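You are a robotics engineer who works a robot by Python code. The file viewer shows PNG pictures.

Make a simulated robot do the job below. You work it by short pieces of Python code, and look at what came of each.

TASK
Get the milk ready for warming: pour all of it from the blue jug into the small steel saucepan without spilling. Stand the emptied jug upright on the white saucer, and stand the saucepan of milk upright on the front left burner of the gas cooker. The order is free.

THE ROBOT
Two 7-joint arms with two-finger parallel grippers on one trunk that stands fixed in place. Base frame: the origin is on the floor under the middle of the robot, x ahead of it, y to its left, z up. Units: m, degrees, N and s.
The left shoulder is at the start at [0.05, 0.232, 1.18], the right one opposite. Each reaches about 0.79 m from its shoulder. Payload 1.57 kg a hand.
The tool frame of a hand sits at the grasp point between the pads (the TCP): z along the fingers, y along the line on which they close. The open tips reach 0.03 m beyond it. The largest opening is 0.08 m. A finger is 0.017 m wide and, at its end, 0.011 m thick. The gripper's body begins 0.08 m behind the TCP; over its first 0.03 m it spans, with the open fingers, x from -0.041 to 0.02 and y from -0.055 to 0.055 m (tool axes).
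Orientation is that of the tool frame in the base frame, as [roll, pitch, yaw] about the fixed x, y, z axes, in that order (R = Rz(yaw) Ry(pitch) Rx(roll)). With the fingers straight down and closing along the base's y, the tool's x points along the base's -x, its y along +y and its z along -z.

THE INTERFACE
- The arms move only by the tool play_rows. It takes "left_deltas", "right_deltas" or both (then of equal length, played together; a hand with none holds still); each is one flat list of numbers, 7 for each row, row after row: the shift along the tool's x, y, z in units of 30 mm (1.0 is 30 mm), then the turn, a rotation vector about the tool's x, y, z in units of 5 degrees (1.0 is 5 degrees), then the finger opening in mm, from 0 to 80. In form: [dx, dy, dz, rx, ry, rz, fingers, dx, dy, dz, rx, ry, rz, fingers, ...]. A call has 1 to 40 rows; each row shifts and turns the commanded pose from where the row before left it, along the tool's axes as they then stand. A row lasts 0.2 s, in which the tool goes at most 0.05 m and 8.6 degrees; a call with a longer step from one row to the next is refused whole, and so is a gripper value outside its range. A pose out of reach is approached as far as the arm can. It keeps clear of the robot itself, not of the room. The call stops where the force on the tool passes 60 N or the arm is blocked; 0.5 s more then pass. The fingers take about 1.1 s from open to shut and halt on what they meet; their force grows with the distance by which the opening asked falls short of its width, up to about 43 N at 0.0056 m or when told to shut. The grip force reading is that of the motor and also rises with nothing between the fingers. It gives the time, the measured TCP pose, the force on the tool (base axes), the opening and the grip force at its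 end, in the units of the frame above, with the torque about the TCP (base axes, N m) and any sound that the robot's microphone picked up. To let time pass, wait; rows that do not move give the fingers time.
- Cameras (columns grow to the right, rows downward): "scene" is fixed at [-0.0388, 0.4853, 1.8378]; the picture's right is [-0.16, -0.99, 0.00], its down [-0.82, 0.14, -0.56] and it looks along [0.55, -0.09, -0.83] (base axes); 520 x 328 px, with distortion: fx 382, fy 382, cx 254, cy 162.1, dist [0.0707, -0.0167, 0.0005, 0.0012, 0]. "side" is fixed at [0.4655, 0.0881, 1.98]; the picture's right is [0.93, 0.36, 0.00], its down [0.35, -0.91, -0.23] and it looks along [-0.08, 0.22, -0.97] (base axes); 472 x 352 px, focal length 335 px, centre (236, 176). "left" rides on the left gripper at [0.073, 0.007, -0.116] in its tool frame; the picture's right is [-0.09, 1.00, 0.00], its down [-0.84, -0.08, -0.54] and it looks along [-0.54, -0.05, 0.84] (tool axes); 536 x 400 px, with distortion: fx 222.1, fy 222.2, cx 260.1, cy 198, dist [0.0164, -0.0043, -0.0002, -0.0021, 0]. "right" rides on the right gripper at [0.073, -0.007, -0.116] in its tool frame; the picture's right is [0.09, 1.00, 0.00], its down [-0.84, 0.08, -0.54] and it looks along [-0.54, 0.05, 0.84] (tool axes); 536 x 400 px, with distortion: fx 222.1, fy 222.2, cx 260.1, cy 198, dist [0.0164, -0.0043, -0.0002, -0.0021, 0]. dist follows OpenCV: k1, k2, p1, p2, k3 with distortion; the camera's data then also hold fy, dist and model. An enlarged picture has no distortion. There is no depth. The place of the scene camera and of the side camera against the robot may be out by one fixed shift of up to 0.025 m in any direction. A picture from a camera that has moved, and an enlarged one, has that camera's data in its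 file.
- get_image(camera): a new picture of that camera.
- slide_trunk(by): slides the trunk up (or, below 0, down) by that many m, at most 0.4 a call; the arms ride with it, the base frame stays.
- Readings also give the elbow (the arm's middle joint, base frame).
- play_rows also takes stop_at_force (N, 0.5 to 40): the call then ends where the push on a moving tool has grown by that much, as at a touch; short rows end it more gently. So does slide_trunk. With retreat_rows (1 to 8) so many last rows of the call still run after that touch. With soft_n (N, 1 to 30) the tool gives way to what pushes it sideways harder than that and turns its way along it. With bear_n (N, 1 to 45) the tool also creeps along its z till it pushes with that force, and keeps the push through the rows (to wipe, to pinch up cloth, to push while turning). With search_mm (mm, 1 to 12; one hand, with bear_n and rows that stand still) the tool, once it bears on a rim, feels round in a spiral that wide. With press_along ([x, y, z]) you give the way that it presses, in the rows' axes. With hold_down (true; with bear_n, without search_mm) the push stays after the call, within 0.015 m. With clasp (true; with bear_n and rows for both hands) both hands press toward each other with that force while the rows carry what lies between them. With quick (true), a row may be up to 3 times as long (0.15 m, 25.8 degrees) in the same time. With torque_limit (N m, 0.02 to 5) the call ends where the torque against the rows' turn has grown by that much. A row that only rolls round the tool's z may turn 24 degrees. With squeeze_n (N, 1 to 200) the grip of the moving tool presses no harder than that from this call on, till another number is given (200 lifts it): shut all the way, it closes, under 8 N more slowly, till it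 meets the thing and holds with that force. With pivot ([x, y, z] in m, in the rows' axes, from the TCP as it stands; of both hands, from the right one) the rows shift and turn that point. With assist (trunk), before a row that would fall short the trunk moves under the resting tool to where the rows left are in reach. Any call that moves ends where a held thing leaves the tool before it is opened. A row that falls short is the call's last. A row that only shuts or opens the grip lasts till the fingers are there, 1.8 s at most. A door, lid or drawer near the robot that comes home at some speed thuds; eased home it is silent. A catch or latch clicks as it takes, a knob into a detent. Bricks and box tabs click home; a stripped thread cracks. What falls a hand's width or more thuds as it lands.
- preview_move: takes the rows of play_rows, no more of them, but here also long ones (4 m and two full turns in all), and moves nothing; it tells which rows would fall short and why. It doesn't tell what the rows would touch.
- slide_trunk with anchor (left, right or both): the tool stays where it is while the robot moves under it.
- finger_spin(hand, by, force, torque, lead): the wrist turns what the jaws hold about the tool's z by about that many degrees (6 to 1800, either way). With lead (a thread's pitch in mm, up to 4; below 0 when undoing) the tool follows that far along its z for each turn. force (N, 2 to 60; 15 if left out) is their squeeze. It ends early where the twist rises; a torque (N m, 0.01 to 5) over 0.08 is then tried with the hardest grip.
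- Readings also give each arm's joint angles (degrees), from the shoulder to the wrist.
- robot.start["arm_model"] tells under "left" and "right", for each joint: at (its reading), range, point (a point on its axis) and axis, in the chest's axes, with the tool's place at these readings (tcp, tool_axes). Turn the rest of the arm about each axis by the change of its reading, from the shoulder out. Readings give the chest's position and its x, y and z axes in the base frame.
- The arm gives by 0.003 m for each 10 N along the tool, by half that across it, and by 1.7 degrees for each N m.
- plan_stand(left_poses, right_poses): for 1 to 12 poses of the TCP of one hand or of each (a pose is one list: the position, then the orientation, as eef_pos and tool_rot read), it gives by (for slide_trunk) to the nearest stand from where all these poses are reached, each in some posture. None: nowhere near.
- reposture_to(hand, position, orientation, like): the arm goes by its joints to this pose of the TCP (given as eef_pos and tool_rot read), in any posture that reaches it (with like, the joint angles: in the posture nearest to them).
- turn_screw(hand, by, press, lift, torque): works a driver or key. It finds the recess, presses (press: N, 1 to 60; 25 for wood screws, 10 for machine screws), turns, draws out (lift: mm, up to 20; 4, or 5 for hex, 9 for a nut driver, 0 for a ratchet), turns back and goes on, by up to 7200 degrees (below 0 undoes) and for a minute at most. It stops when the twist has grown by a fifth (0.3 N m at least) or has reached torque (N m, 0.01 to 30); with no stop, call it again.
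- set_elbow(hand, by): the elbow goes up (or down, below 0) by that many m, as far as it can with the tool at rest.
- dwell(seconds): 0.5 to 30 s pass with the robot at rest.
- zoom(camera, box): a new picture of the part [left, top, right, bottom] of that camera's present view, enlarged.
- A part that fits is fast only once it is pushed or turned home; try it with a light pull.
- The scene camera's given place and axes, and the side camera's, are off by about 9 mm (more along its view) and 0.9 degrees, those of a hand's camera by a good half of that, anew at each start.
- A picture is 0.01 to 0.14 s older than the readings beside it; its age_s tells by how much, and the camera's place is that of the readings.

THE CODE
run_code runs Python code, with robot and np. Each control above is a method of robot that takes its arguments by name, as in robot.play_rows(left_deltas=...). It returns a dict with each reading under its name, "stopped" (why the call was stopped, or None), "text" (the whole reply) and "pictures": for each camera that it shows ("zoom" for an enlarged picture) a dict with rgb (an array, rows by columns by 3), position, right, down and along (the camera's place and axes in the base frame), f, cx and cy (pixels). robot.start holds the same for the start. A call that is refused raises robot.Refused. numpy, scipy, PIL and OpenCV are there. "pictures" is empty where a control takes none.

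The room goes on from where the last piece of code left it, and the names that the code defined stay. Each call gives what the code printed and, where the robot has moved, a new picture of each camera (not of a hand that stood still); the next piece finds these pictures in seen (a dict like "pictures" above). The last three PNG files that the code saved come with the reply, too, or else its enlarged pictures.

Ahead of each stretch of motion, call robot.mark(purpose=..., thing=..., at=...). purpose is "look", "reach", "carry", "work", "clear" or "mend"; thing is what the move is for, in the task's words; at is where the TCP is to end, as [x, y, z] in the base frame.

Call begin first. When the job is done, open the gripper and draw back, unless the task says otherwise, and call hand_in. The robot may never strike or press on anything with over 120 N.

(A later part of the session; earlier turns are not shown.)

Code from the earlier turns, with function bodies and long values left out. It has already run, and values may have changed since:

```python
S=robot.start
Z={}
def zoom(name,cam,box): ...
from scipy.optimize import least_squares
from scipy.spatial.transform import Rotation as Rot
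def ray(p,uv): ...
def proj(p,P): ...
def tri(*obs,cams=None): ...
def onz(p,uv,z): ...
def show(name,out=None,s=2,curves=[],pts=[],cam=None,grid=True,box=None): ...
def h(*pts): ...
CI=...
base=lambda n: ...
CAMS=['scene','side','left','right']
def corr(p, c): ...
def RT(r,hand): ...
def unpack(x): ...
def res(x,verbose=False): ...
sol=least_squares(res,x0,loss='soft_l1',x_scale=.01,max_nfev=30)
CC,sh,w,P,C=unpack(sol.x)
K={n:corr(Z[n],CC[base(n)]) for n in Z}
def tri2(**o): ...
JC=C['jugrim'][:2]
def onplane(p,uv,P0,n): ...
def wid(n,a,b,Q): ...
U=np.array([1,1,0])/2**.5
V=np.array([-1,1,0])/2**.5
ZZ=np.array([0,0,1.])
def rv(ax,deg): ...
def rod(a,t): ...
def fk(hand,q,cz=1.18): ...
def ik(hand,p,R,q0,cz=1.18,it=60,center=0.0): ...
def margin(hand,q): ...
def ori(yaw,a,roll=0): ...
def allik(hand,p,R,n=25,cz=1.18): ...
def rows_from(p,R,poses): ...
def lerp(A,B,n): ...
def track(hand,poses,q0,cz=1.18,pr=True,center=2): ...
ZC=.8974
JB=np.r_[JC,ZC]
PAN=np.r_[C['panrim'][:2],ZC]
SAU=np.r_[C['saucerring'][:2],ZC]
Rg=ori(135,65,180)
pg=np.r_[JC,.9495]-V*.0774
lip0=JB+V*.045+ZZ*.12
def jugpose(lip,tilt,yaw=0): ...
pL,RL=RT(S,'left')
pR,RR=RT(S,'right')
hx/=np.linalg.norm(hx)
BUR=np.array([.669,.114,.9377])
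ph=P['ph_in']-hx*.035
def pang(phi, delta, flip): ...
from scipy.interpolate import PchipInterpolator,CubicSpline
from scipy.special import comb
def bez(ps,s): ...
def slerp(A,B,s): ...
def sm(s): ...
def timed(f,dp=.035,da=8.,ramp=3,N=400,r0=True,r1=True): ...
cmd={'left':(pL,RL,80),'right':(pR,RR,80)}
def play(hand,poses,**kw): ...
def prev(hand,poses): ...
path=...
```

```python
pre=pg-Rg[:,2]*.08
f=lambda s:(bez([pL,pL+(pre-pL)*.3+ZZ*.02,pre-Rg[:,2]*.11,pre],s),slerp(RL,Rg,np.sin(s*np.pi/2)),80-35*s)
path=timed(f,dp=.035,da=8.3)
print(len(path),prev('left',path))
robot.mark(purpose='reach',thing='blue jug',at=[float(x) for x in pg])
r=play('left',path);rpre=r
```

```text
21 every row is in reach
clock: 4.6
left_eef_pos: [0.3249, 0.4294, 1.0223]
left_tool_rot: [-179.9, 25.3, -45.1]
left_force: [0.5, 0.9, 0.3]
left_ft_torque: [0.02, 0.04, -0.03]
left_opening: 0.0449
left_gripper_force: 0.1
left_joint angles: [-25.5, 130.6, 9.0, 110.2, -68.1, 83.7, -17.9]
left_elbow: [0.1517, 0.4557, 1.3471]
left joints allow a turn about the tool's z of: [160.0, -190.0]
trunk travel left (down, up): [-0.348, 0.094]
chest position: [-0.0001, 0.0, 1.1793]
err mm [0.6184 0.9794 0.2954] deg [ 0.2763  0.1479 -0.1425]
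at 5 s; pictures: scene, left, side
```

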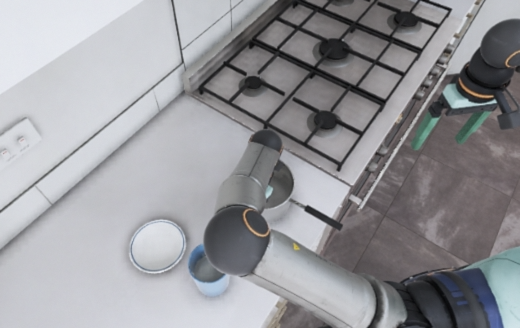

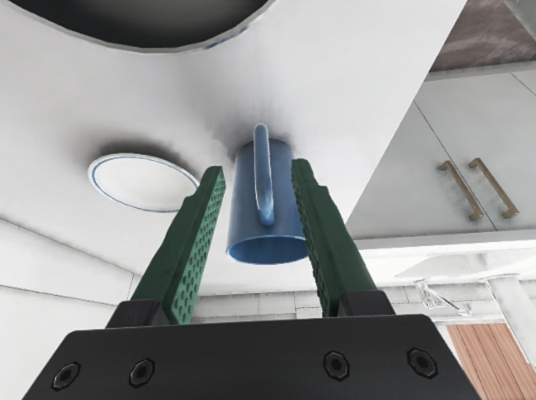

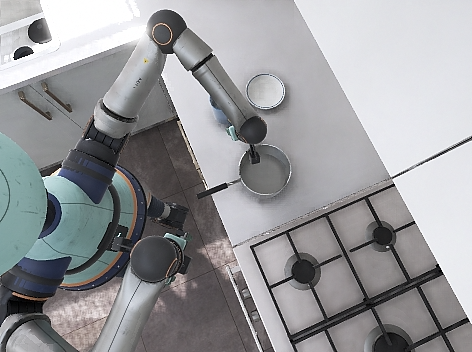

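```python
zoom('left_p1','left',[170,110,350,275]);zoom('left_p2','left',[60,125,230,235]);zoom('left_p3','left',[0,0,300,100])
def circ(c,n=60): t=np.linspace(0,2*np.pi,n,endpoint=False);return np.c_[c[0]+c[3]*np.cos(t),c[1]+c[3]*np.sin(t),np.full(n,c[2])]
def poly(ps,n=8): return np.vstack([np.linspace(a,b,n) for a,b in zip(ps,ps[1:])])
HL=poly([np.r_[JC,z]-V*r_ for r_,z in [(.044,1.003),(.075,1.002),(.0845,.987),(.0845,.941),(.075,.928),(.04,.927)]],4)
for n in('left_p1','left_p2','left_p3'):
    K[n]=corr(Z[n],CC['left']);show(n,cam=K[n],curves=[circ(C[k]) for k in('jugrim','jugbase','saucerring','panrim')]+[HL])
```

```text
left_p1 {'position': array([0.4013, 0.3416, 1.0953]), 'right': array([-0.7644, -0.6437,  0.0372]), 'down': array([-0.3181,  0.4267,  0.8465]), 'along': array([-0.5608,  0.6352, -0.531 ]), 'f': 534.0, 'cx': 267.6, 'cy': 210.9, 'age_s': 0.126, 'rgb': (396, 536, 3)}
left_p2 {'position': array([0.4013, 0.3416, 1.0953]), 'right': array([-0.7644, -0.6437,  0.0372]), 'down': array([-0.3181,  0.4267,  0.8465]), 'along': array([-0.5608,  0.6352, -0.531 ]), 'f': 712.8, 'cx': 632.1, 'cy': 255.1, 'age_s': 0.126, 'rgb': (396, 536, 3)}
left_p3 {'position': array([0.4013, 0.3416, 1.0953]), 'right': array([-0.7644, -0.6437,  0.0372]), 'down': array([-0.3181,  0.4267,  0.8465]), 'along': array([-0.5608,  0.6352, -0.531 ]), 'f': 404.6, 'cx': 463.2, 'cy': 371.7, 'age_s': 0.126, 'rgb': (396, 536, 3)}
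at 5 s; pictures: v_left_p1.png, v_left_p2.png, v_left_p3.png
```

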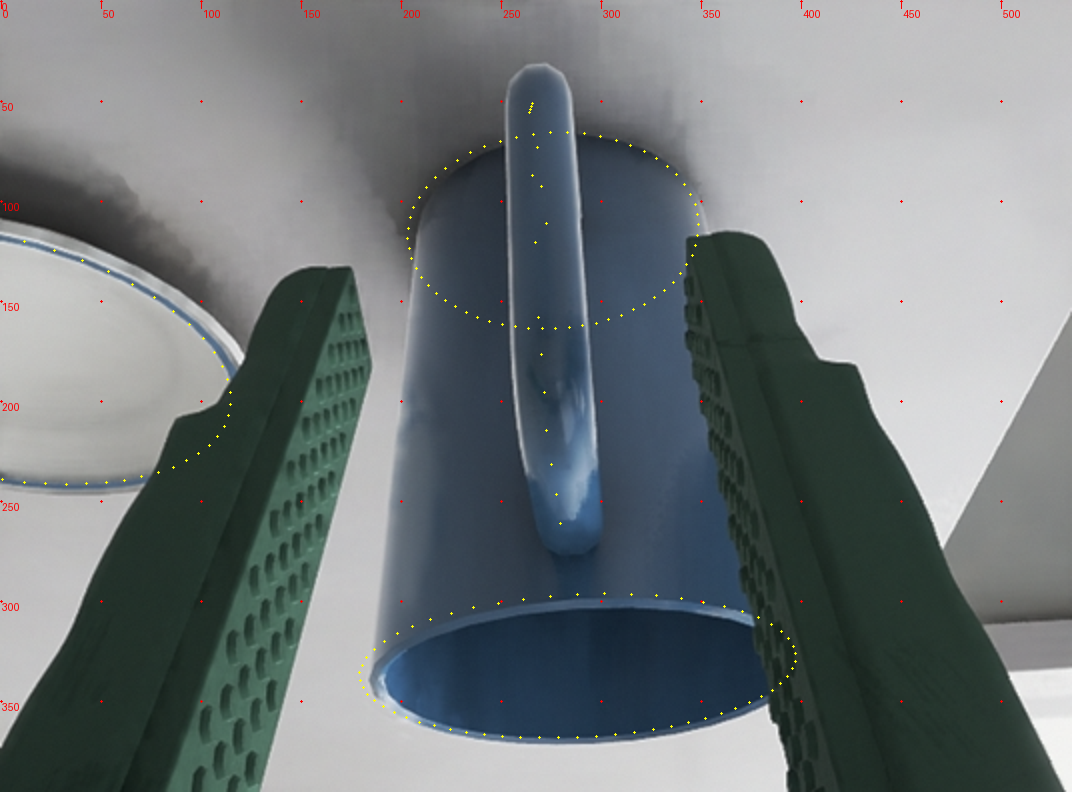

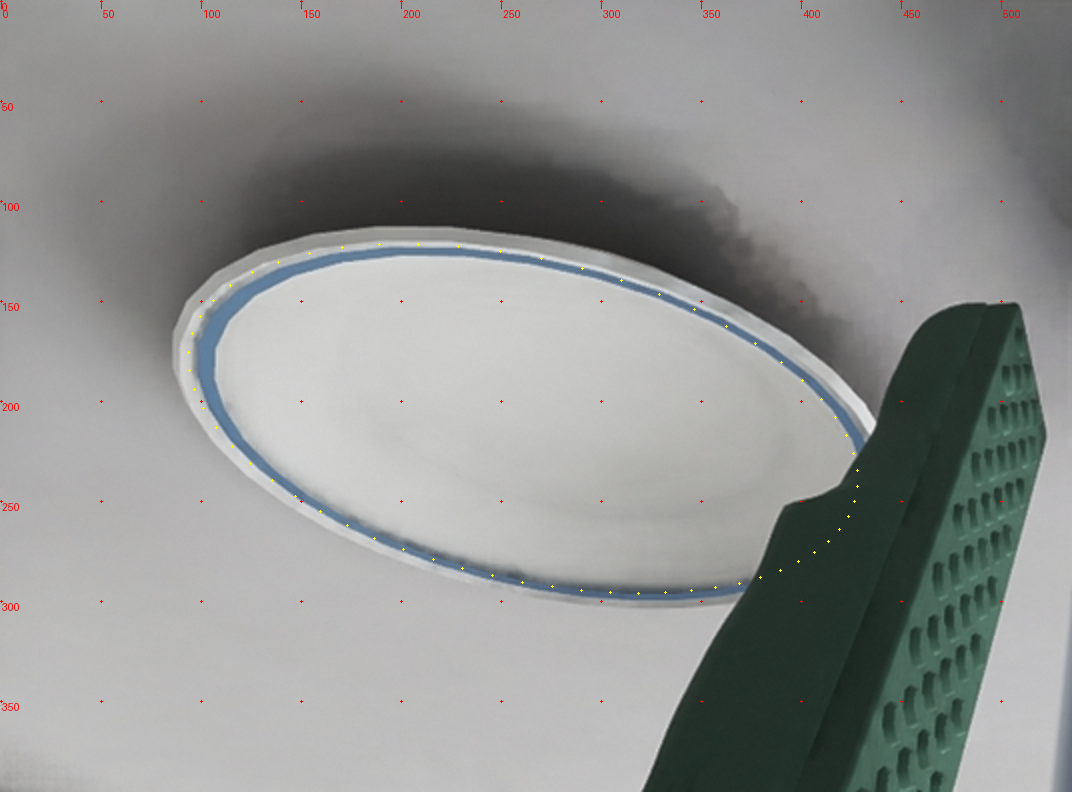

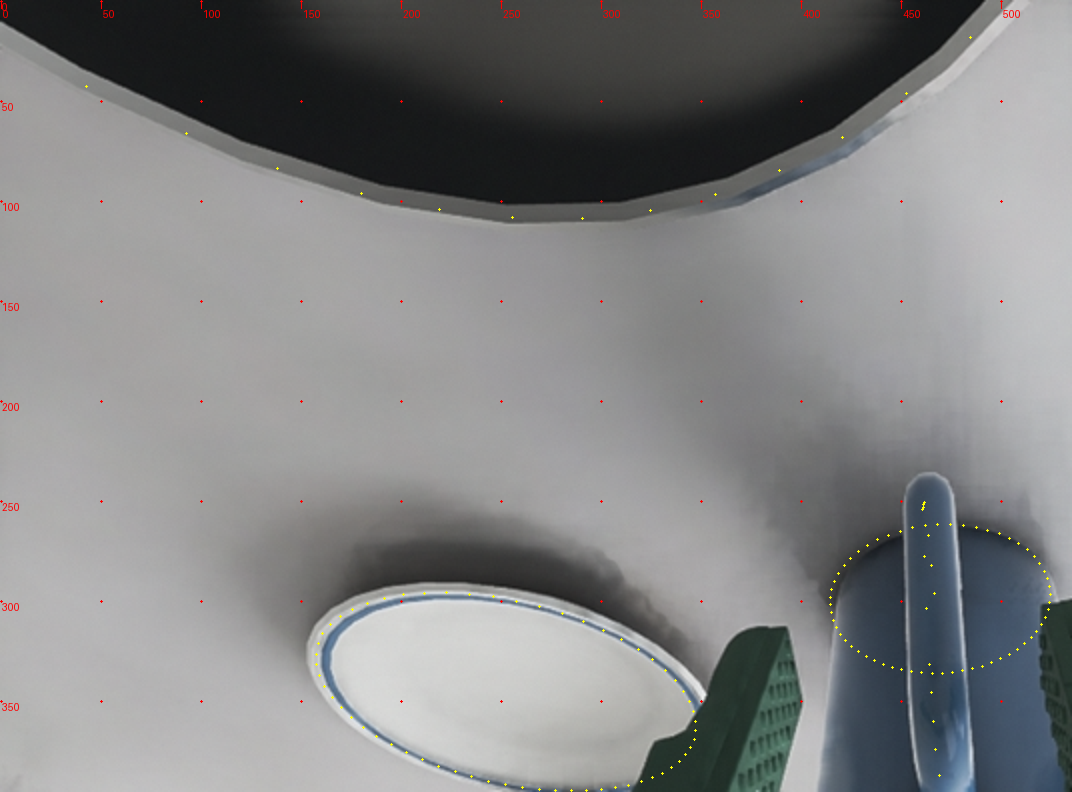

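```python
CI['jugrim']['left_p1']=[(369,682),(420,634),(500,608),(600,597),(700,604),(550,744),(440,731),(680,731),(760,703)]
CI['jugbase']['left_p1']=[(440,184),(500,146),(590,134),(660,154)]
CI['saucerring']['left_p2']=[(206,355),(280,276),(420,251),(600,278),(780,368),(260,463),(400,548),(640,596)]
CI['panrim']['left_p3']=[(78,91),(243,163),(378,205),(506,223),(628,222),(744,200),(850,155),(950,80)]
xs=sol.x.copy()
sol=least_squares(res,xs,loss='soft_l1',x_scale=.01,max_nfev=30)
res(sol.x,True)
CC,sh,w,P,C=unpack(sol.x)
sd=np.sqrt(np.diag(np.linalg.inv(sol.jac.T@sol.jac)));_,_,_,Ps,Cs=unpack(sd)
for c in CAMS: print(c,CC[c][:3],np.degrees(CC[c][3:]))
print(sh,w,sol.cost)
for k in P: print(k,P[k],Ps[k])
for k in C: print(k,C[k],Cs[k])
K={n:corr(Z[n],CC[base(n)]) for n in Z}
print('top corner',tri2(side_jug=(383,528),scene_jug=(820,208),left_jug=(262,560)))
print('bot corner',tri2(side_jug=(385,584),scene_jug=(824,270),left_jug=(175,490),right_jug=(888,388),left_p1=(539,110)))
JC=C['jugrim'][:2];J0=np.r_[JC,0]
for uv in h((540,130),(547,300),(557,450)):
    Q=onplane(K['left_p1'],uv,J0-V*.0845,V);print('lateral',(Q-J0)@U,Q[2])
Q=onplane(K['left_p1'],h((569,535))[0],J0-V*.044,V);print('root',(Q-J0)@U,Q[2])
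t,R=RT(rpre,'left')
for uv in h((351,268),(687,238)): print(R.T@(onplane(K['left_p1'],uv,t+R[:,2]*.0295,R[:,2])-t))
```

```text
A left_cook [-0.0835  1.5039]
C left_cook [0.0038 2.0806]
G side_cook [0.1352 1.6174]
H side_cook [-1.9223 -1.4984]
H left_cook [-0.0367  1.6852]
J scene_cook [-0.2269  1.717 ]
ph_in scene_pan [-0.8352 -1.575 ]
panrim scene_pan (279.5, 211.0) -0.0015626126211621821
saucerring left_p2 (389.5, 183.5) -0.0018932877199543327
tip right_cook [-1.4546 -0.2493]
tip right_cook [-1.4634  1.2689]
tip right_cook [ 1.569  -1.2287]
tip right_cook [0.5386 2.8785]
tip left_pan [-0.7743  0.5491]
tip left_pan [-0.4722 -1.7301]
tip side_lh [-0.8724  1.2967]
tip scene_lh [-1.9107 -0.5157]
scene [0.012  0.0116 0.0162] [-0.3003  1.0063 -0.4303]
side [-0.0063  0.0111  0.008 ] [ 0.0477 -0.3823 -0.8786]
left [0.0013 0.0001 0.0102] [-0.1964 -0.1355 -0.2365]
right [-0.0054 -0.0011  0.0018] [ 0.3603  0.2878 -0.062 ]
[-0.0034 -0.0101 -0.0137] [0.0079 0.0293] 56.67267363399743
A [0.4919 0.1215 0.9369] [0.0015 0.0011 0.0026]
B [0.5751 0.2041 0.938 ] [0.0017 0.0014 0.0026]
C [0.6692 0.3008 0.9374] [0.0022 0.0018 0.0028]
D [0.7668 0.3976 0.9382] [0.0024 0.0023 0.0027]
E [0.5834 0.0306 0.9383] [0.0019 0.0013 0.0027]
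F [ 0.6839 -0.0698  0.9377] [0.0025 0.0018 0.0027]
G [0.7711 0.0096 0.9391] [0.0029 0.0019 0.003 ]
H [0.8616 0.1064 0.9365] [0.0042 0.0021 0.0032]
I [0.7503 0.1997 0.9385] [0.0025 0.0019 0.0027]
J [0.7712 0.2212 0.9384] [0.0026 0.0019 0.0027]
capFL [0.6662 0.1141 0.9192] [0.0025 0.0016 0.0032]
capBL [0.8567 0.3062 0.9202] [0.0031 0.0023 0.0033]
M [0.6925 0.0825 0.9196] [0.0027 0.0016 0.0033]
N [0.8824 0.2803 0.9153] [0.0034 0.0023 0.0035]
ph_end [0.2875 0.1936 0.9877] [0.0007 0.0006 0.0018]
ph_in [0.3552 0.2615 0.9801] [0.0007 0.0008 0.0018]
ph_root [0.3871 0.2939 0.9709] [0.0007 0.0009 0.0018]
jugrim [0.2444 0.5063 1.0185 0.0449] [0.0008 0.0009 0.0012 0.0002]
panrim [0.4438 0.3508 0.9819 0.0802] [0.0008 0.0011 0.0017 0.0003]
saucerring [0.3439 0.6301 0.9162 0.0628] [0.001  0.0017 0.0016 0.0003]
saucerrim [0.3439 0.6303 0.9153 0.0686] [0.001  0.0017 0.0018 0.0004]
jugbase [0.2443 0.5064 0.8973 0.0385] [0.0008 0.001  0.0022 0.0007]
panbase [0.4438 0.3511 0.8975 0.0777] [0.0009 0.0012 0.0023 0.0007]
milk [0.2445 0.5065 0.9589 0.0381] [0.0009 0.001  0.0024 0.0009]
top corner (array([0.3033, 0.4473, 0.9947]), array([0.0004, 0.0002, 0.0005]))
bot corner (array([0.3028, 0.4477, 0.9366]), array([0.0007, 0.0006, 0.0003, 0.0012, 0.0009]))
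lateral -0.00020335659780047286 0.9450322946668428
lateral 3.3792203024621195e-06 0.9835059088989841
lateral -0.00040438094796299155 1.011272852261941
root -3.945567191612085e-05 1.0054422103965555
[ 0.008  -0.0235  0.0295]
[0.0085 0.0232 0.0295]
at 5 s; pictures: none, as the robot has not moved
```

```python
ZC=.898
JB=np.r_[JC,ZC]; PAN=np.r_[C['panrim'][:2],ZC]; SAU=np.r_[C['saucerring'][:2],ZC]
pg=np.r_[JC,.9505]-V*.0774; lip0=np.r_[JC,C['jugrim'][2]]+V*.045
p0=cmd['left'][0]
path=timed(lambda s:(p0+(pg-p0)*s,Rg,45-13*s),dp=.02,ramp=2)
r=play('left',path)
if not r['stopped']:
    print(r['left_force']);F0=np.array(r['left_force'])
    r=play('left',[(pg,Rg,0)]*2)
    rgr=r
    zoom('left_g1','left',[100,60,440,340])
```

```text
clock: 6.2
left_eef_pos: [0.2987, 0.4521, 0.9511]
left_tool_rot: [180.0, 25.3, -45.0]
left_force: [-0.5, -0.5, 0.9]
left_ft_torque: [0.01, 0.0, 0.01]
left_opening: 0.0321
left_gripper_force: 0.0
left_joint angles: [-30.4, 125.1, 2.4, 113.4, -77.9, 74.9, -14.6]
left_elbow: [0.1538, 0.4731, 1.3134]
left joints allow a turn about the tool's z of: [160.0, -190.0]
trunk travel left (down, up): [-0.348, 0.094]
chest position: [-0.0001, -0.0001, 1.1794]
err mm [-0.4349  0.5175  0.6   ] deg [ 0.2121  0.2121 -0.    ]
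[-0.5, -0.5, 0.9]
clock: 7.2
left_eef_pos: [0.2984, 0.4519, 0.9511]
left_tool_rot: [179.8, 25.3, -45.0]
left_force: [-0.6, -1.1, 0.0]
left_mean force: [-0.21, -0.48, 0.11]
left_ft_torque: [-0.01, -0.02, 0.03]
left_opening: 0.0121
left_gripper_force: 43.0
left_joint angles: [-30.4, 125.1, 2.4, 113.4, -77.8, 75.0, -14.6]
left_elbow: [0.1538, 0.4731, 1.3134]
left joints allow a turn about the tool's z of: [160.0, -190.0]
trunk travel left (down, up): [-0.348, 0.094]
chest position: [-0.0002, -0.0002, 1.1793]
err mm [-0.7349  0.3175  0.6   ] deg [0.0841 0.3401 0.085 ]
left_g1 {'position': array([0.374 , 0.3656, 1.0243]), 'right': array([-0.7634, -0.6446,  0.04  ]), 'down': array([-0.3162,  0.4271,  0.8471]), 'along': array([-0.5632,  0.634 , -0.5299]), 'f': 315.7, 'cx': 253.0, 'cy': 194.8, 'age_s': 0.11, 'rgb': (396, 536, 3)}
at 7 s; pictures: scene, left, side, left_g1.png
```

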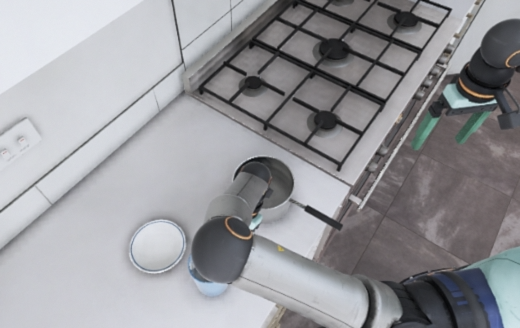

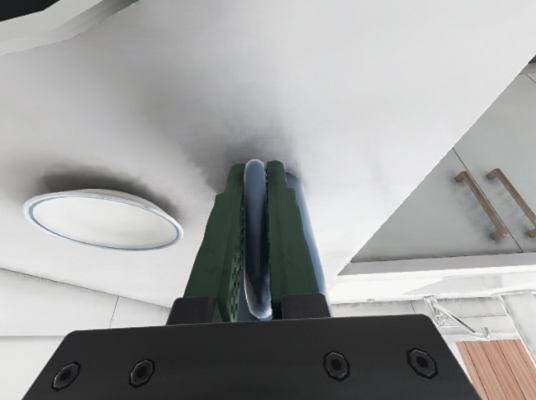

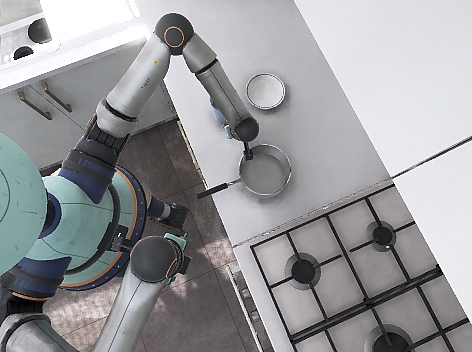

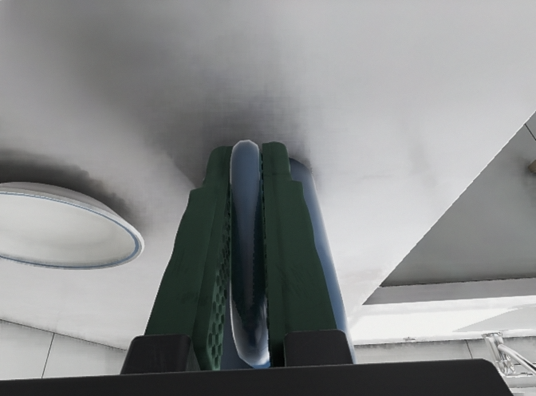

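```python
Y=-30;W=rv(ZZ,Y)@V
robot.mark(purpose='carry',thing='blue jug',at=[float(x) for x in jugpose(PAN+ZZ*.17-W*.03,35,Y)[0]])
path=timed(lambda s:jugpose(lip0+ZZ*.06*s,0,0),dp=.016,ramp=3)
r=play('left',path)
zoom('left_g2','left',[100,60,440,340]);zoom('side_g2','side',[185,60,295,160]);zoom('right_g2','right',[400,0,536,150])
```

```text
clock: 8.9
left_eef_pos: [0.2992, 0.4527, 1.0098]
left_tool_rot: [-180.0, 24.5, -45.0]
left_force: [-0.2, -0.2, -4.1]
left_ft_torque: [-0.26, -0.29, -0.06]
left_opening: 0.0121
left_gripper_force: 42.7
left_joint angles: [-18.2, 126.0, 0.6, 113.9, -72.6, 82.7, -19.2]
left_elbow: [0.1244, 0.4711, 1.3379]
left joints allow a turn about the tool's z of: [150.0, -200.0]
trunk travel left (down, up): [-0.348, 0.094]
chest position: [0.0001, 0.0003, 1.1793]
err mm [ 0.0651  1.1175 -0.7   ] deg [-0.3536 -0.3536 -0.    ]
left_g2 {'position': array([0.3746, 0.3674, 1.0841]), 'right': array([-0.7636, -0.6445,  0.0393]), 'down': array([-0.3231,  0.4341,  0.8409]), 'along': array([-0.559 ,  0.6294, -0.5397]), 'f': 315.7, 'cx': 253.0, 'cy': 194.8, 'age_s': 0.098, 'rgb': (396, 536, 3)}
side_g2 {'position': array([0.4655, 0.0881, 1.98  ]), 'right': array([0.9325, 0.3611, 0.    ]), 'down': array([ 0.3511, -0.9067, -0.2338]), 'along': array([-0.0844,  0.2181, -0.9723]), 'f': 1178.2, 'cx': 221.9, 'cy': 408.3, 'age_s': 0.123, 'rgb': (352, 472, 3)}
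right_g2 {'position': array([0.2728, 0.0225, 1.3515]), 'right': array([-0.0941,  0.9956,  0.    ]), 'down': array([0.8369, 0.0791, 0.5417]), 'along': array([ 0.5393,  0.051 , -0.8405]), 'f': 592.0, 'cx': -201.3, 'cy': 521.9, 'age_s': 0.108, 'rgb': (396, 536, 3)}
at 9 s; pictures: scene, left, side, left_g2.png, side_g2.png, right_g2.png
```

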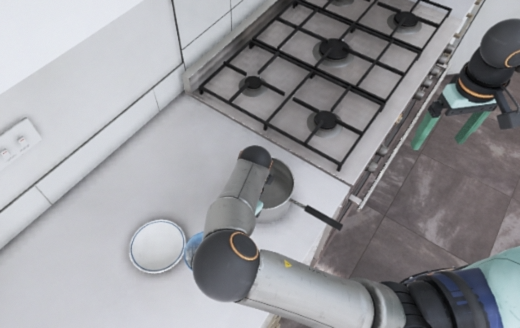

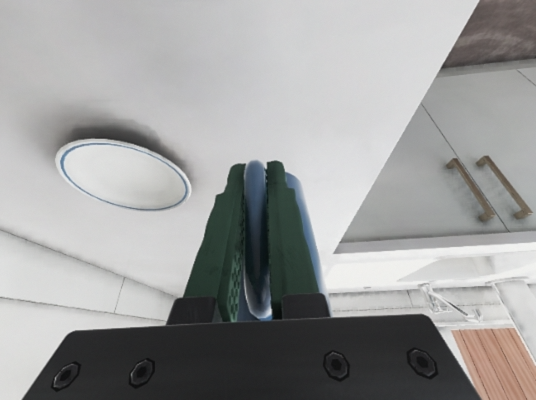

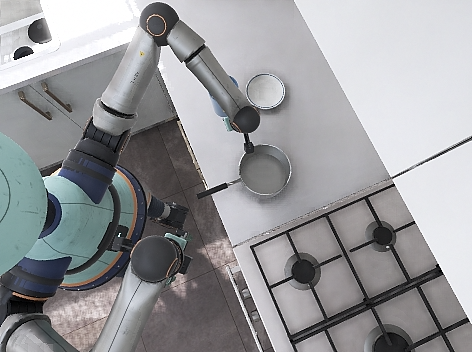

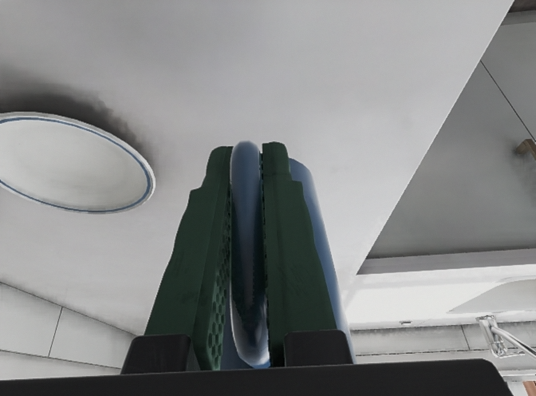

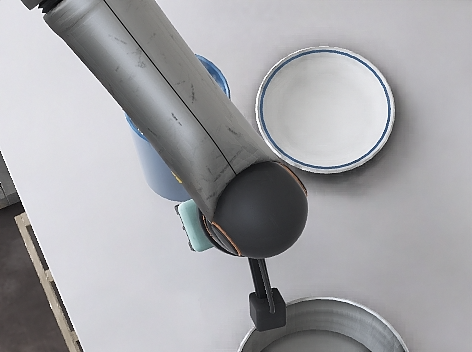

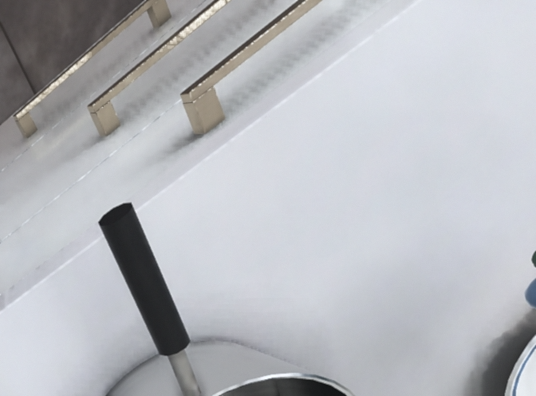

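```python
ZT=C['jugrim'][2];ZP=C['panrim'][2]
jpts=np.vstack([circ([*JC,z,np.interp(z,[ZC,ZT],[.039,.045])],36) for z in np.linspace(ZC,ZT,25)]+[HL,HL-ZZ*.01,[pg+Rg@[a,b,.03] for a in(-.009,.009) for b in(-.018,.018)]])
jloc=(jpts-pg)@Rg
def clear(pose):
    Q=jloc@pose[1].T+pose[0];rr=np.hypot(*(Q[:,:2]-PAN[:2]).T)
    return np.hypot(rr-.079,np.maximum(Q[:,2]-ZP,0)).min()
TT=[35,45,55,65,75,85,95,105,118]
HH=PchipInterpolator(TT,[.090,.066,.047,.034,.024,.016,.012,.012,.014])
DD=PchipInterpolator(TT,[.030,.034,.036,.036,.035,.032,.028,.024,.02])
def pourpose(t): return jugpose(np.r_[PAN[:2],ZP+HH(t)]-W*DD(t),t,Y)
for t in TT: print(t,round(clear(pourpose(t)),4),pourpose(t)[0])
l0=lip0+ZZ*.06;l1=np.r_[PAN[:2],ZP+HH(35)]-W*DD(35)
def fc(s):
    c1=l0+(l1-l0)*.1;c1[2]=1.135;c2=l0+(l1-l0)*.9;c2[2]=1.145
    return jugpose(bez([l0,c1,c2,l1],s),35*s**2,Y*np.sin(s*np.pi/2))
path=timed(fc,dp=.024,da=5,ramp=5)
for q in path: print(q[0],round(clear(q),3))
pour=[pourpose(t) for t in TT[1:]]
print(len(path),prev('left',path+pour))
```

```text
35 0.0167 [0.4876 0.1873 1.0864]
45 0.0191 [0.4875 0.1879 1.0863]
55 0.0171 [0.4857 0.1944 1.0901]
65 0.0156 [0.4825 0.2066 1.0981]
75 0.0146 [0.4781 0.223  1.1065]
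85 0.0146 [0.4724 0.2442 1.1139]
95 0.0191 [0.4659 0.2687 1.1217]
105 0.0285 [0.4588 0.2948 1.1297]
118 0.0424 [0.4497 0.329  1.1359]
[0.2992 0.4496 1.0128] 0.089
[0.3002 0.4442 1.0183] 0.086
[0.3034 0.4349 1.0259] 0.081
[0.3097 0.4216 1.0346] 0.073
[0.3194 0.4042 1.0437] 0.06
[0.3312 0.3854 1.0519] 0.049
[0.3439 0.3665 1.0589] 0.046
[0.3571 0.3477 1.065 ] 0.032
[0.3707 0.329  1.0704] 0.028
[0.3847 0.3103 1.0751] 0.027
[0.3989 0.2918 1.0792] 0.025
[0.4133 0.2732 1.0828] 0.024
[0.428  0.2548 1.0858] 0.026
[0.443  0.2365 1.0882] 0.025
[0.4583 0.2184 1.0898] 0.02
[0.4721 0.2027 1.09  ] 0.011
[0.4805 0.1939 1.0891] 0.009
[0.4849 0.1896 1.0878] 0.014
[0.4869 0.1879 1.0868] 0.016
[0.4876 0.1873 1.0864] 0.017
20 every row is in reach
at 9 s; pictures: scene, side
```

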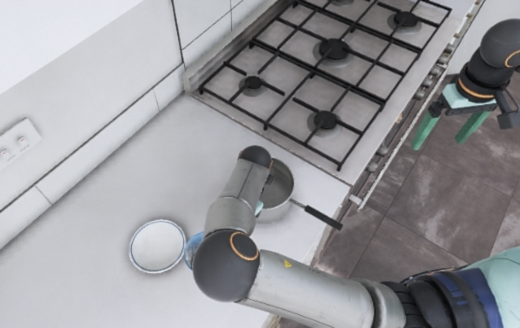

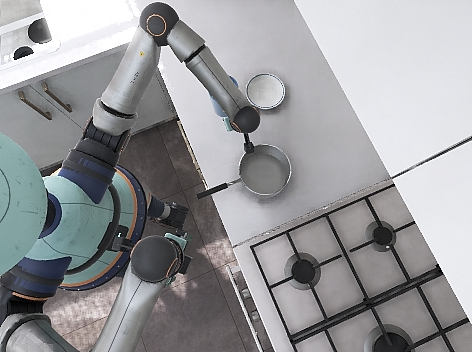

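```python
HH=PchipInterpolator(TT,[.095,.066,.047,.034,.024,.016,.012,.012,.014])
l1=np.r_[PAN[:2],ZP+HH(35)]-W*DD(35)
def fc(s):
    c1=l0+(l1-l0)*.1;c1[2]=1.135;c2=l0+(l1-l0)*.9;c2[2]=1.16
    return jugpose(bez([l0,c1,c2,l1],s),35*s**1.8,Y*np.sin(s*np.pi/2))
path=timed(fc,dp=.024,da=5,ramp=5)
print(min(clear(q) for q in path))
r=play('left',path)
zoom('left_g3','left',[100,60,440,340]);zoom('side_g3','side',[215,125,325,225]);zoom('right_g3','right',[320,100,536,290])
def jugcurves(r):
    p,R=RT(r,'left');p0_,R0_=RT(rgr,'left')
    return [(c-p0_)@R0_@R.T+p for c in(circ(C['jugrim']),circ(C['jugbase']))]
for n in('left_g3','side_g3','right_g3'):
    K[n]=corr(Z[n],CC[base(n)]);show(n,cam=K[n],curves=jugcurves(r)+[circ(C['panrim'])])
```

```text
0.013612759976215506
clock: 13.3
left_eef_pos: [0.4879, 0.1887, 1.0915]
left_tool_rot: [179.8, -9.9, -74.9]
left_force: [-0.4, 0.8, -4.8]
left_ft_torque: [-0.25, -0.04, 0.02]
left_opening: 0.0121
left_gripper_force: 43.3
left_joint angles: [-51.3, 144.0, 54.7, 87.8, -52.9, 74.5, -36.0]
left_elbow: [0.249, 0.3908, 1.3258]
left joints allow a turn about the tool's z of: [140.0, -210.0]
trunk travel left (down, up): [-0.348, 0.094]
chest position: [0.0002, 0.0001, 1.1794]
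err mm [0.2561 1.3658 0.1486] deg [0.0454 0.2162 0.0654]
left_g3 {'position': array([0.4961, 0.1375, 1.2177]), 'right': array([-0.9848, -0.1731, -0.0125]), 'down': array([-0.1644,  0.9067,  0.3884]), 'along': array([-0.0559,  0.3846, -0.9214]), 'f': 315.7, 'cx': 253.0, 'cy': 194.8, 'age_s': 0.11, 'rgb': (396, 536, 3)}
side_g3 {'position': array([0.4655, 0.0881, 1.98  ]), 'right': array([0.9325, 0.3611, 0.    ]), 'down': array([ 0.3511, -0.9067, -0.2338]), 'along': array([-0.0844,  0.2181, -0.9723]), 'f': 1178.2, 'cx': 116.3, 'cy': 179.5, 'age_s': 0.101, 'rgb': (352, 472, 3)}
right_g3 {'position': array([0.2729, 0.0222, 1.3514]), 'right': array([-0.094 ,  0.9956,  0.0004]), 'down': array([0.837 , 0.0788, 0.5417]), 'along': array([ 0.5392,  0.0513, -0.8406]), 'f': 464.1, 'cx': -42.1, 'cy': 203.9, 'age_s': 0.12, 'rgb': (396, 536, 3)}
at 13 s; pictures: scene, left, side, v_left_g3.png, v_side_g3.png, v_right_g3.png
```

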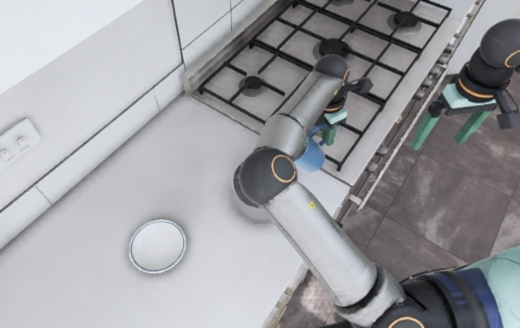

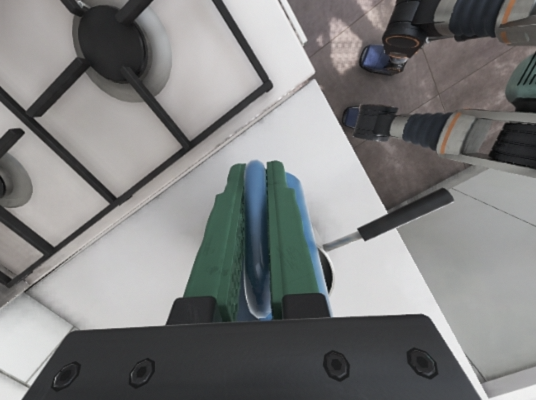

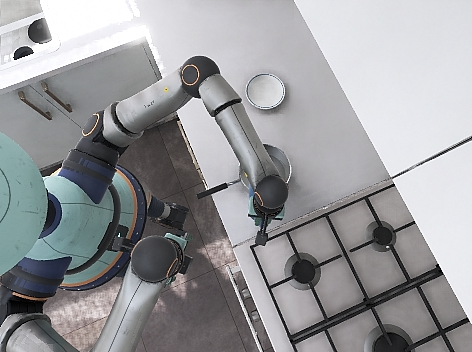

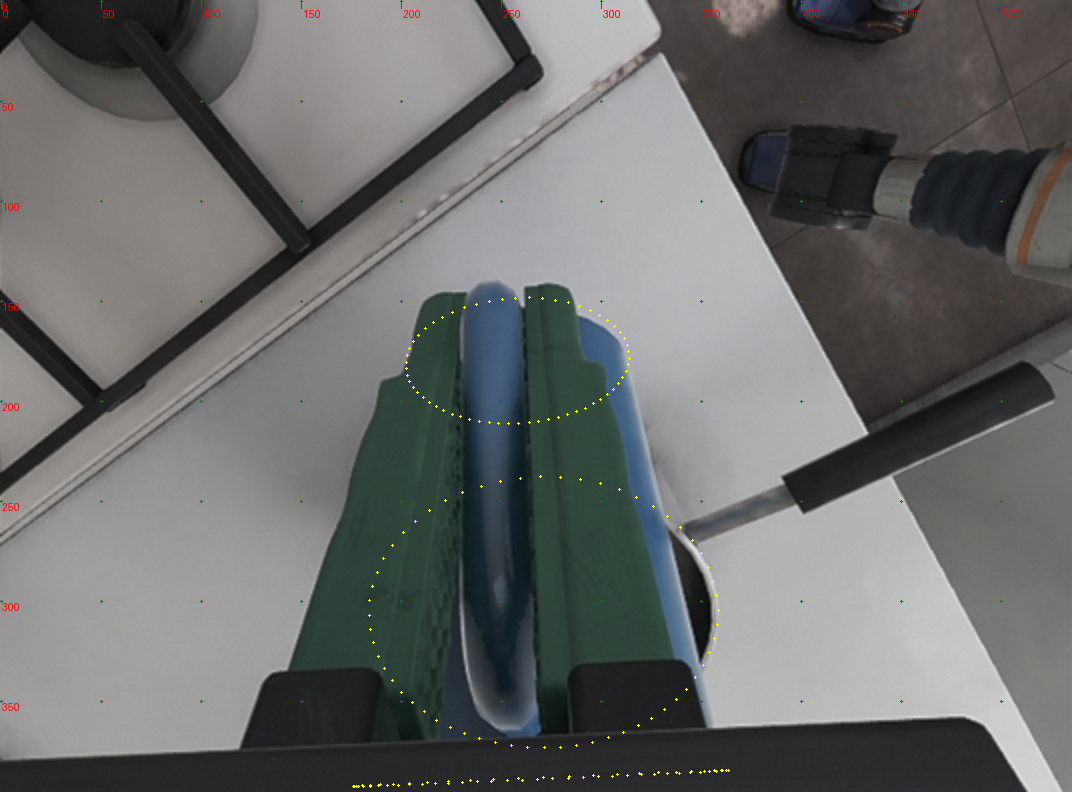

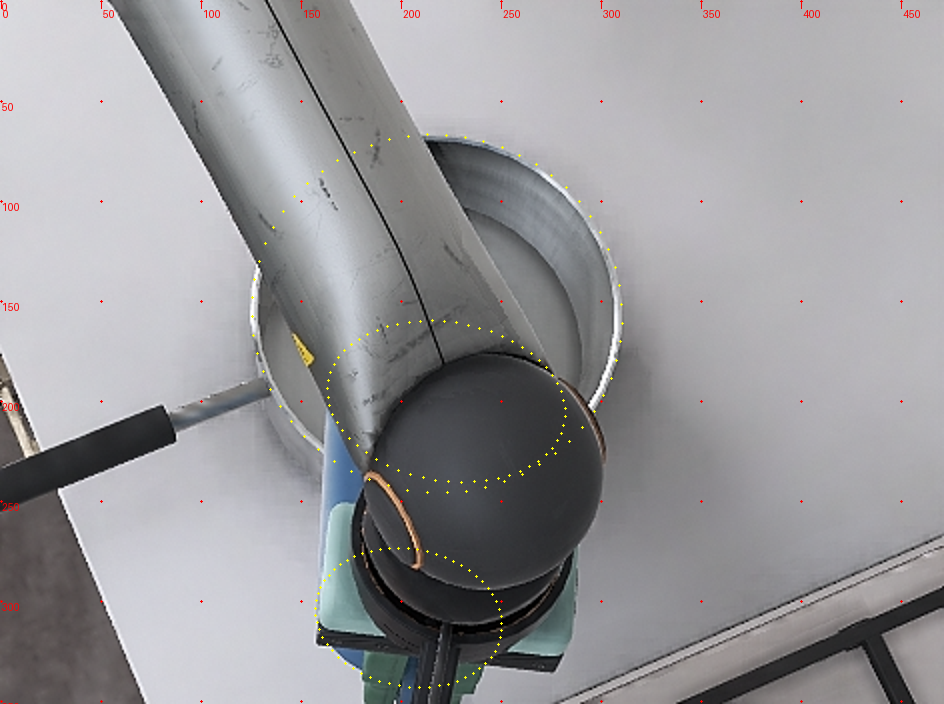

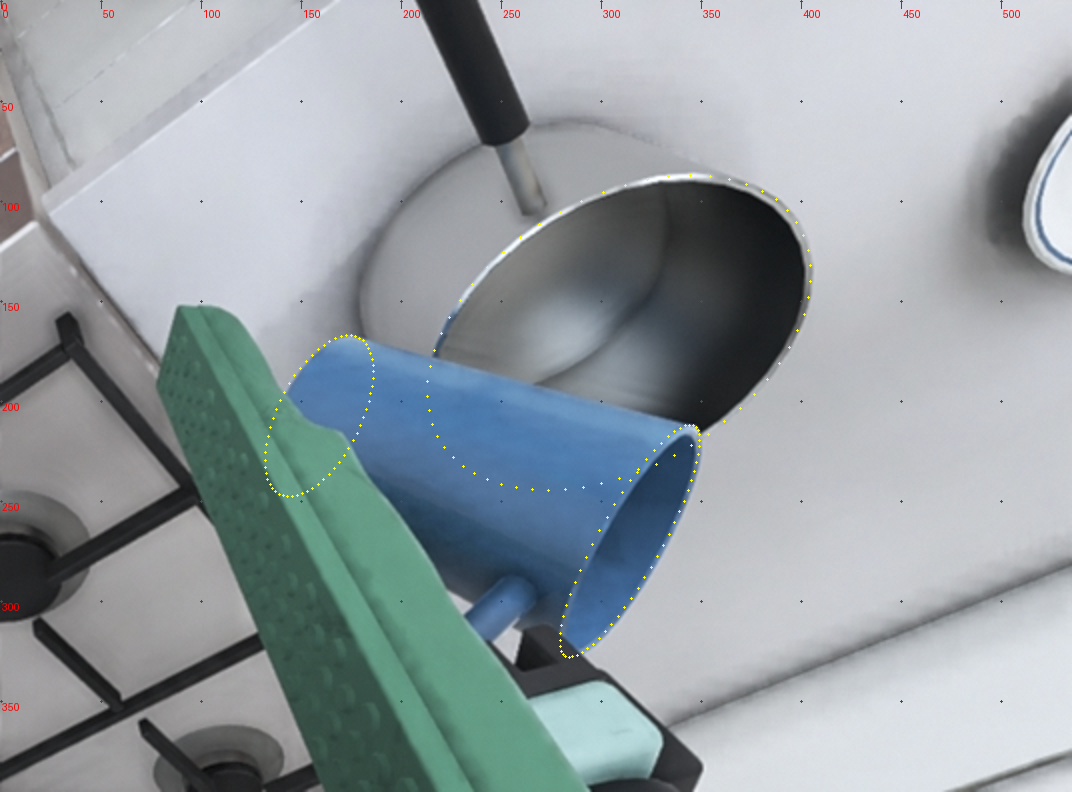

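```python
zoom('left_c2','left',[0,0,290,215]);zoom('left_h2','left',[310,165,470,285])
def fp(s): return pourpose(35+(114-35)*s)
path=timed(fp,dp=.03,da=lambda s:np.interp(35+79*s,[35,46,53,88,100,114],[4.5,4.5,1.65,1.65,4,4]),ramp=2)
print(len(path),prev('left',path),min(clear(q) for q in path))
assert len(path)<=40
robot.mark(purpose='work',thing='pour the milk from the blue jug into the saucepan',at=[float(x) for x in path[-1][0]])
r=play('left',path)
r=robot.dwell(seconds=1.5);print(r['left_force'],r.get('left_mean force'),r['left_ft_torque'])
zoom('scene_g4','scene',[205,130,345,240]);zoom('side_g4','side',[215,115,325,215]);zoom('right_g4','right',[320,100,536,290])
```

```text
left_c2 {'position': array([0.4961, 0.1375, 1.2177]), 'right': array([-0.9848, -0.1731, -0.0125]), 'down': array([-0.1644,  0.9067,  0.3884]), 'along': array([-0.0559,  0.3846, -0.9214]), 'f': 412.8, 'cx': 476.7, 'cy': 364.0, 'age_s': 0.11, 'rgb': (396, 536, 3)}
left_h2 {'position': array([0.4961, 0.1375, 1.2177]), 'right': array([-0.9848, -0.1731, -0.0125]), 'down': array([-0.1644,  0.9067,  0.3884]), 'along': array([-0.0559,  0.3846, -0.9214]), 'f': 733.6, 'cx': -159.2, 'cy': 108.9, 'age_s': 0.11, 'rgb': (396, 536, 3)}
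36 every row is in reach 0.014052319518656821
clock: 20.9
left_eef_pos: [0.4534, 0.3181, 1.136]
left_tool_rot: [-171.4, -88.9, -83.8]
left_force: [-0.3, -0.2, -3.2]
left_ft_torque: [0.07, 0.01, -0.01]
left_opening: 0.0116
left_gripper_force: 43.0
left_joint angles: [-53.6, 103.3, 37.5, 84.5, 13.5, 72.6, -106.4]
left_elbow: [0.1235, 0.5159, 1.2122]
left joints allow a turn about the tool's z of: [70.0, -310.0]
trunk travel left (down, up): [-0.348, 0.094]
chest position: [0.0001, 0.0, 1.1798]
err mm [ 0.9112 -0.435   1.5642] deg [ 0.127  -0.1364 -0.2014]
[-0.3, 0.5, -2.2] [-0.17, 0.21, -2.73] [0.04, 0.01, 0.0]
scene_g4 {'position': array([-0.0388,  0.4853,  1.8378]), 'right': array([-0.1649, -0.9863,  0.    ]), 'down': array([-0.8183,  0.1368, -0.5583]), 'along': array([ 0.5507, -0.0921, -0.8296]), 'f': 1140.5, 'cx': 197.9, 'cy': 95.6, 'age_s': 0.108, 'rgb': (327, 520, 3)}
side_g4 {'position': array([0.4655, 0.0881, 1.98  ]), 'right': array([0.9325, 0.3611, 0.    ]), 'down': array([ 0.3511, -0.9067, -0.2338]), 'along': array([-0.0844,  0.2181, -0.9723]), 'f': 1178.2, 'cx': 116.3, 'cy': 214.7, 'age_s': 0.109, 'rgb': (352, 472, 3)}
right_g4 {'position': array([0.2728, 0.0221, 1.3514]), 'right': array([-0.0942,  0.9956,  0.0003]), 'down': array([0.8369, 0.0789, 0.5418]), 'along': array([ 0.5393,  0.0513, -0.8405]), 'f': 464.1, 'cx': -42.1, 'cy': 203.9, 'age_s': 0.128, 'rgb': (396, 536, 3)}
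at 22 s; pictures: scene, left, side, scene_g4.png, side_g4.png, right_g4.png
```

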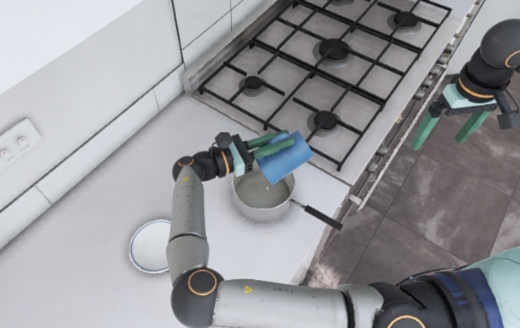

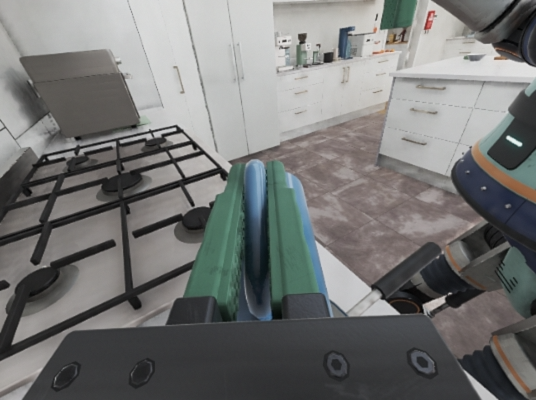

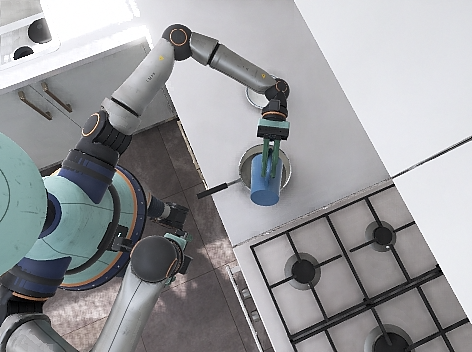

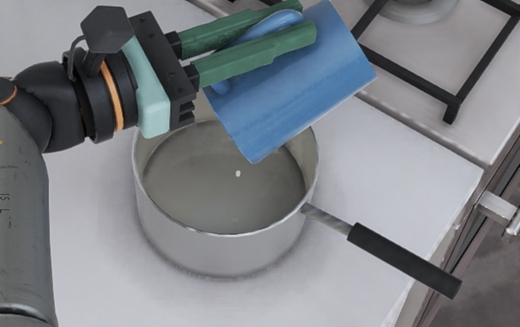

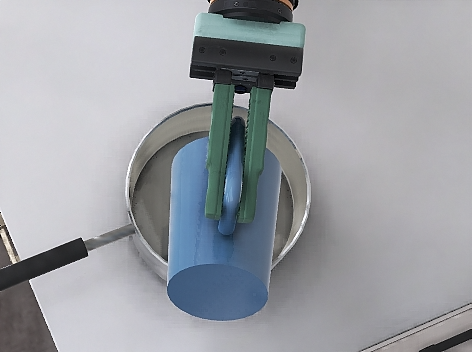

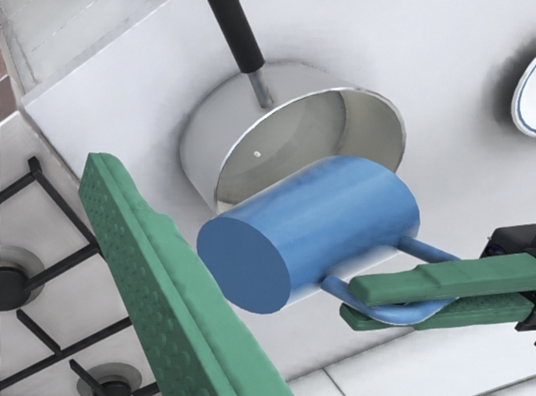

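```python
r=robot.dwell(seconds=2.0);print(r['clock'],r.get('left_mean force'),r['left_ft_torque'])
zoom('scene_g5','scene',[205,130,345,240]);zoom('side_g5','side',[215,115,325,215]);zoom('right_g5','right',[320,100,536,290])
for n in('scene_g5','side_g5','right_g5'):
    K[n]=corr(Z[n],CC[base(n)]);show(n,cam=K[n],curves=jugcurves(r)+[circ(C['panrim'])],grid=False)
```

```text
24.4 [-0.01, -0.01, -2.83] [0.05, 0.02, 0.0]
scene_g5 {'position': array([-0.0388,  0.4853,  1.8378]), 'right': array([-0.1649, -0.9863,  0.    ]), 'down': array([-0.8183,  0.1368, -0.5583]), 'along': array([ 0.5507, -0.0921, -0.8296]), 'f': 1140.5, 'cx': 197.9, 'cy': 95.6, 'age_s': 0.113, 'rgb': (327, 520, 3)}
side_g5 {'position': array([0.4655, 0.0881, 1.98  ]), 'right': array([0.9325, 0.3611, 0.    ]), 'down': array([ 0.3511, -0.9067, -0.2338]), 'along': array([-0.0844,  0.2181, -0.9723]), 'f': 1178.2, 'cx': 116.3, 'cy': 214.7, 'age_s': 0.114, 'rgb': (352, 472, 3)}
right_g5 {'position': array([0.2728, 0.0221, 1.3514]), 'right': array([-0.0941,  0.9956,  0.0004]), 'down': array([0.8369, 0.0788, 0.5418]), 'along': array([ 0.5393,  0.0513, -0.8405]), 'f': 464.1, 'cx': -42.1, 'cy': 203.9, 'age_s': 0.1, 'rgb': (396, 536, 3)}
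at 24 s; pictures: scene, side, v_scene_g5.png, v_side_g5.png, v_right_g5.png
```

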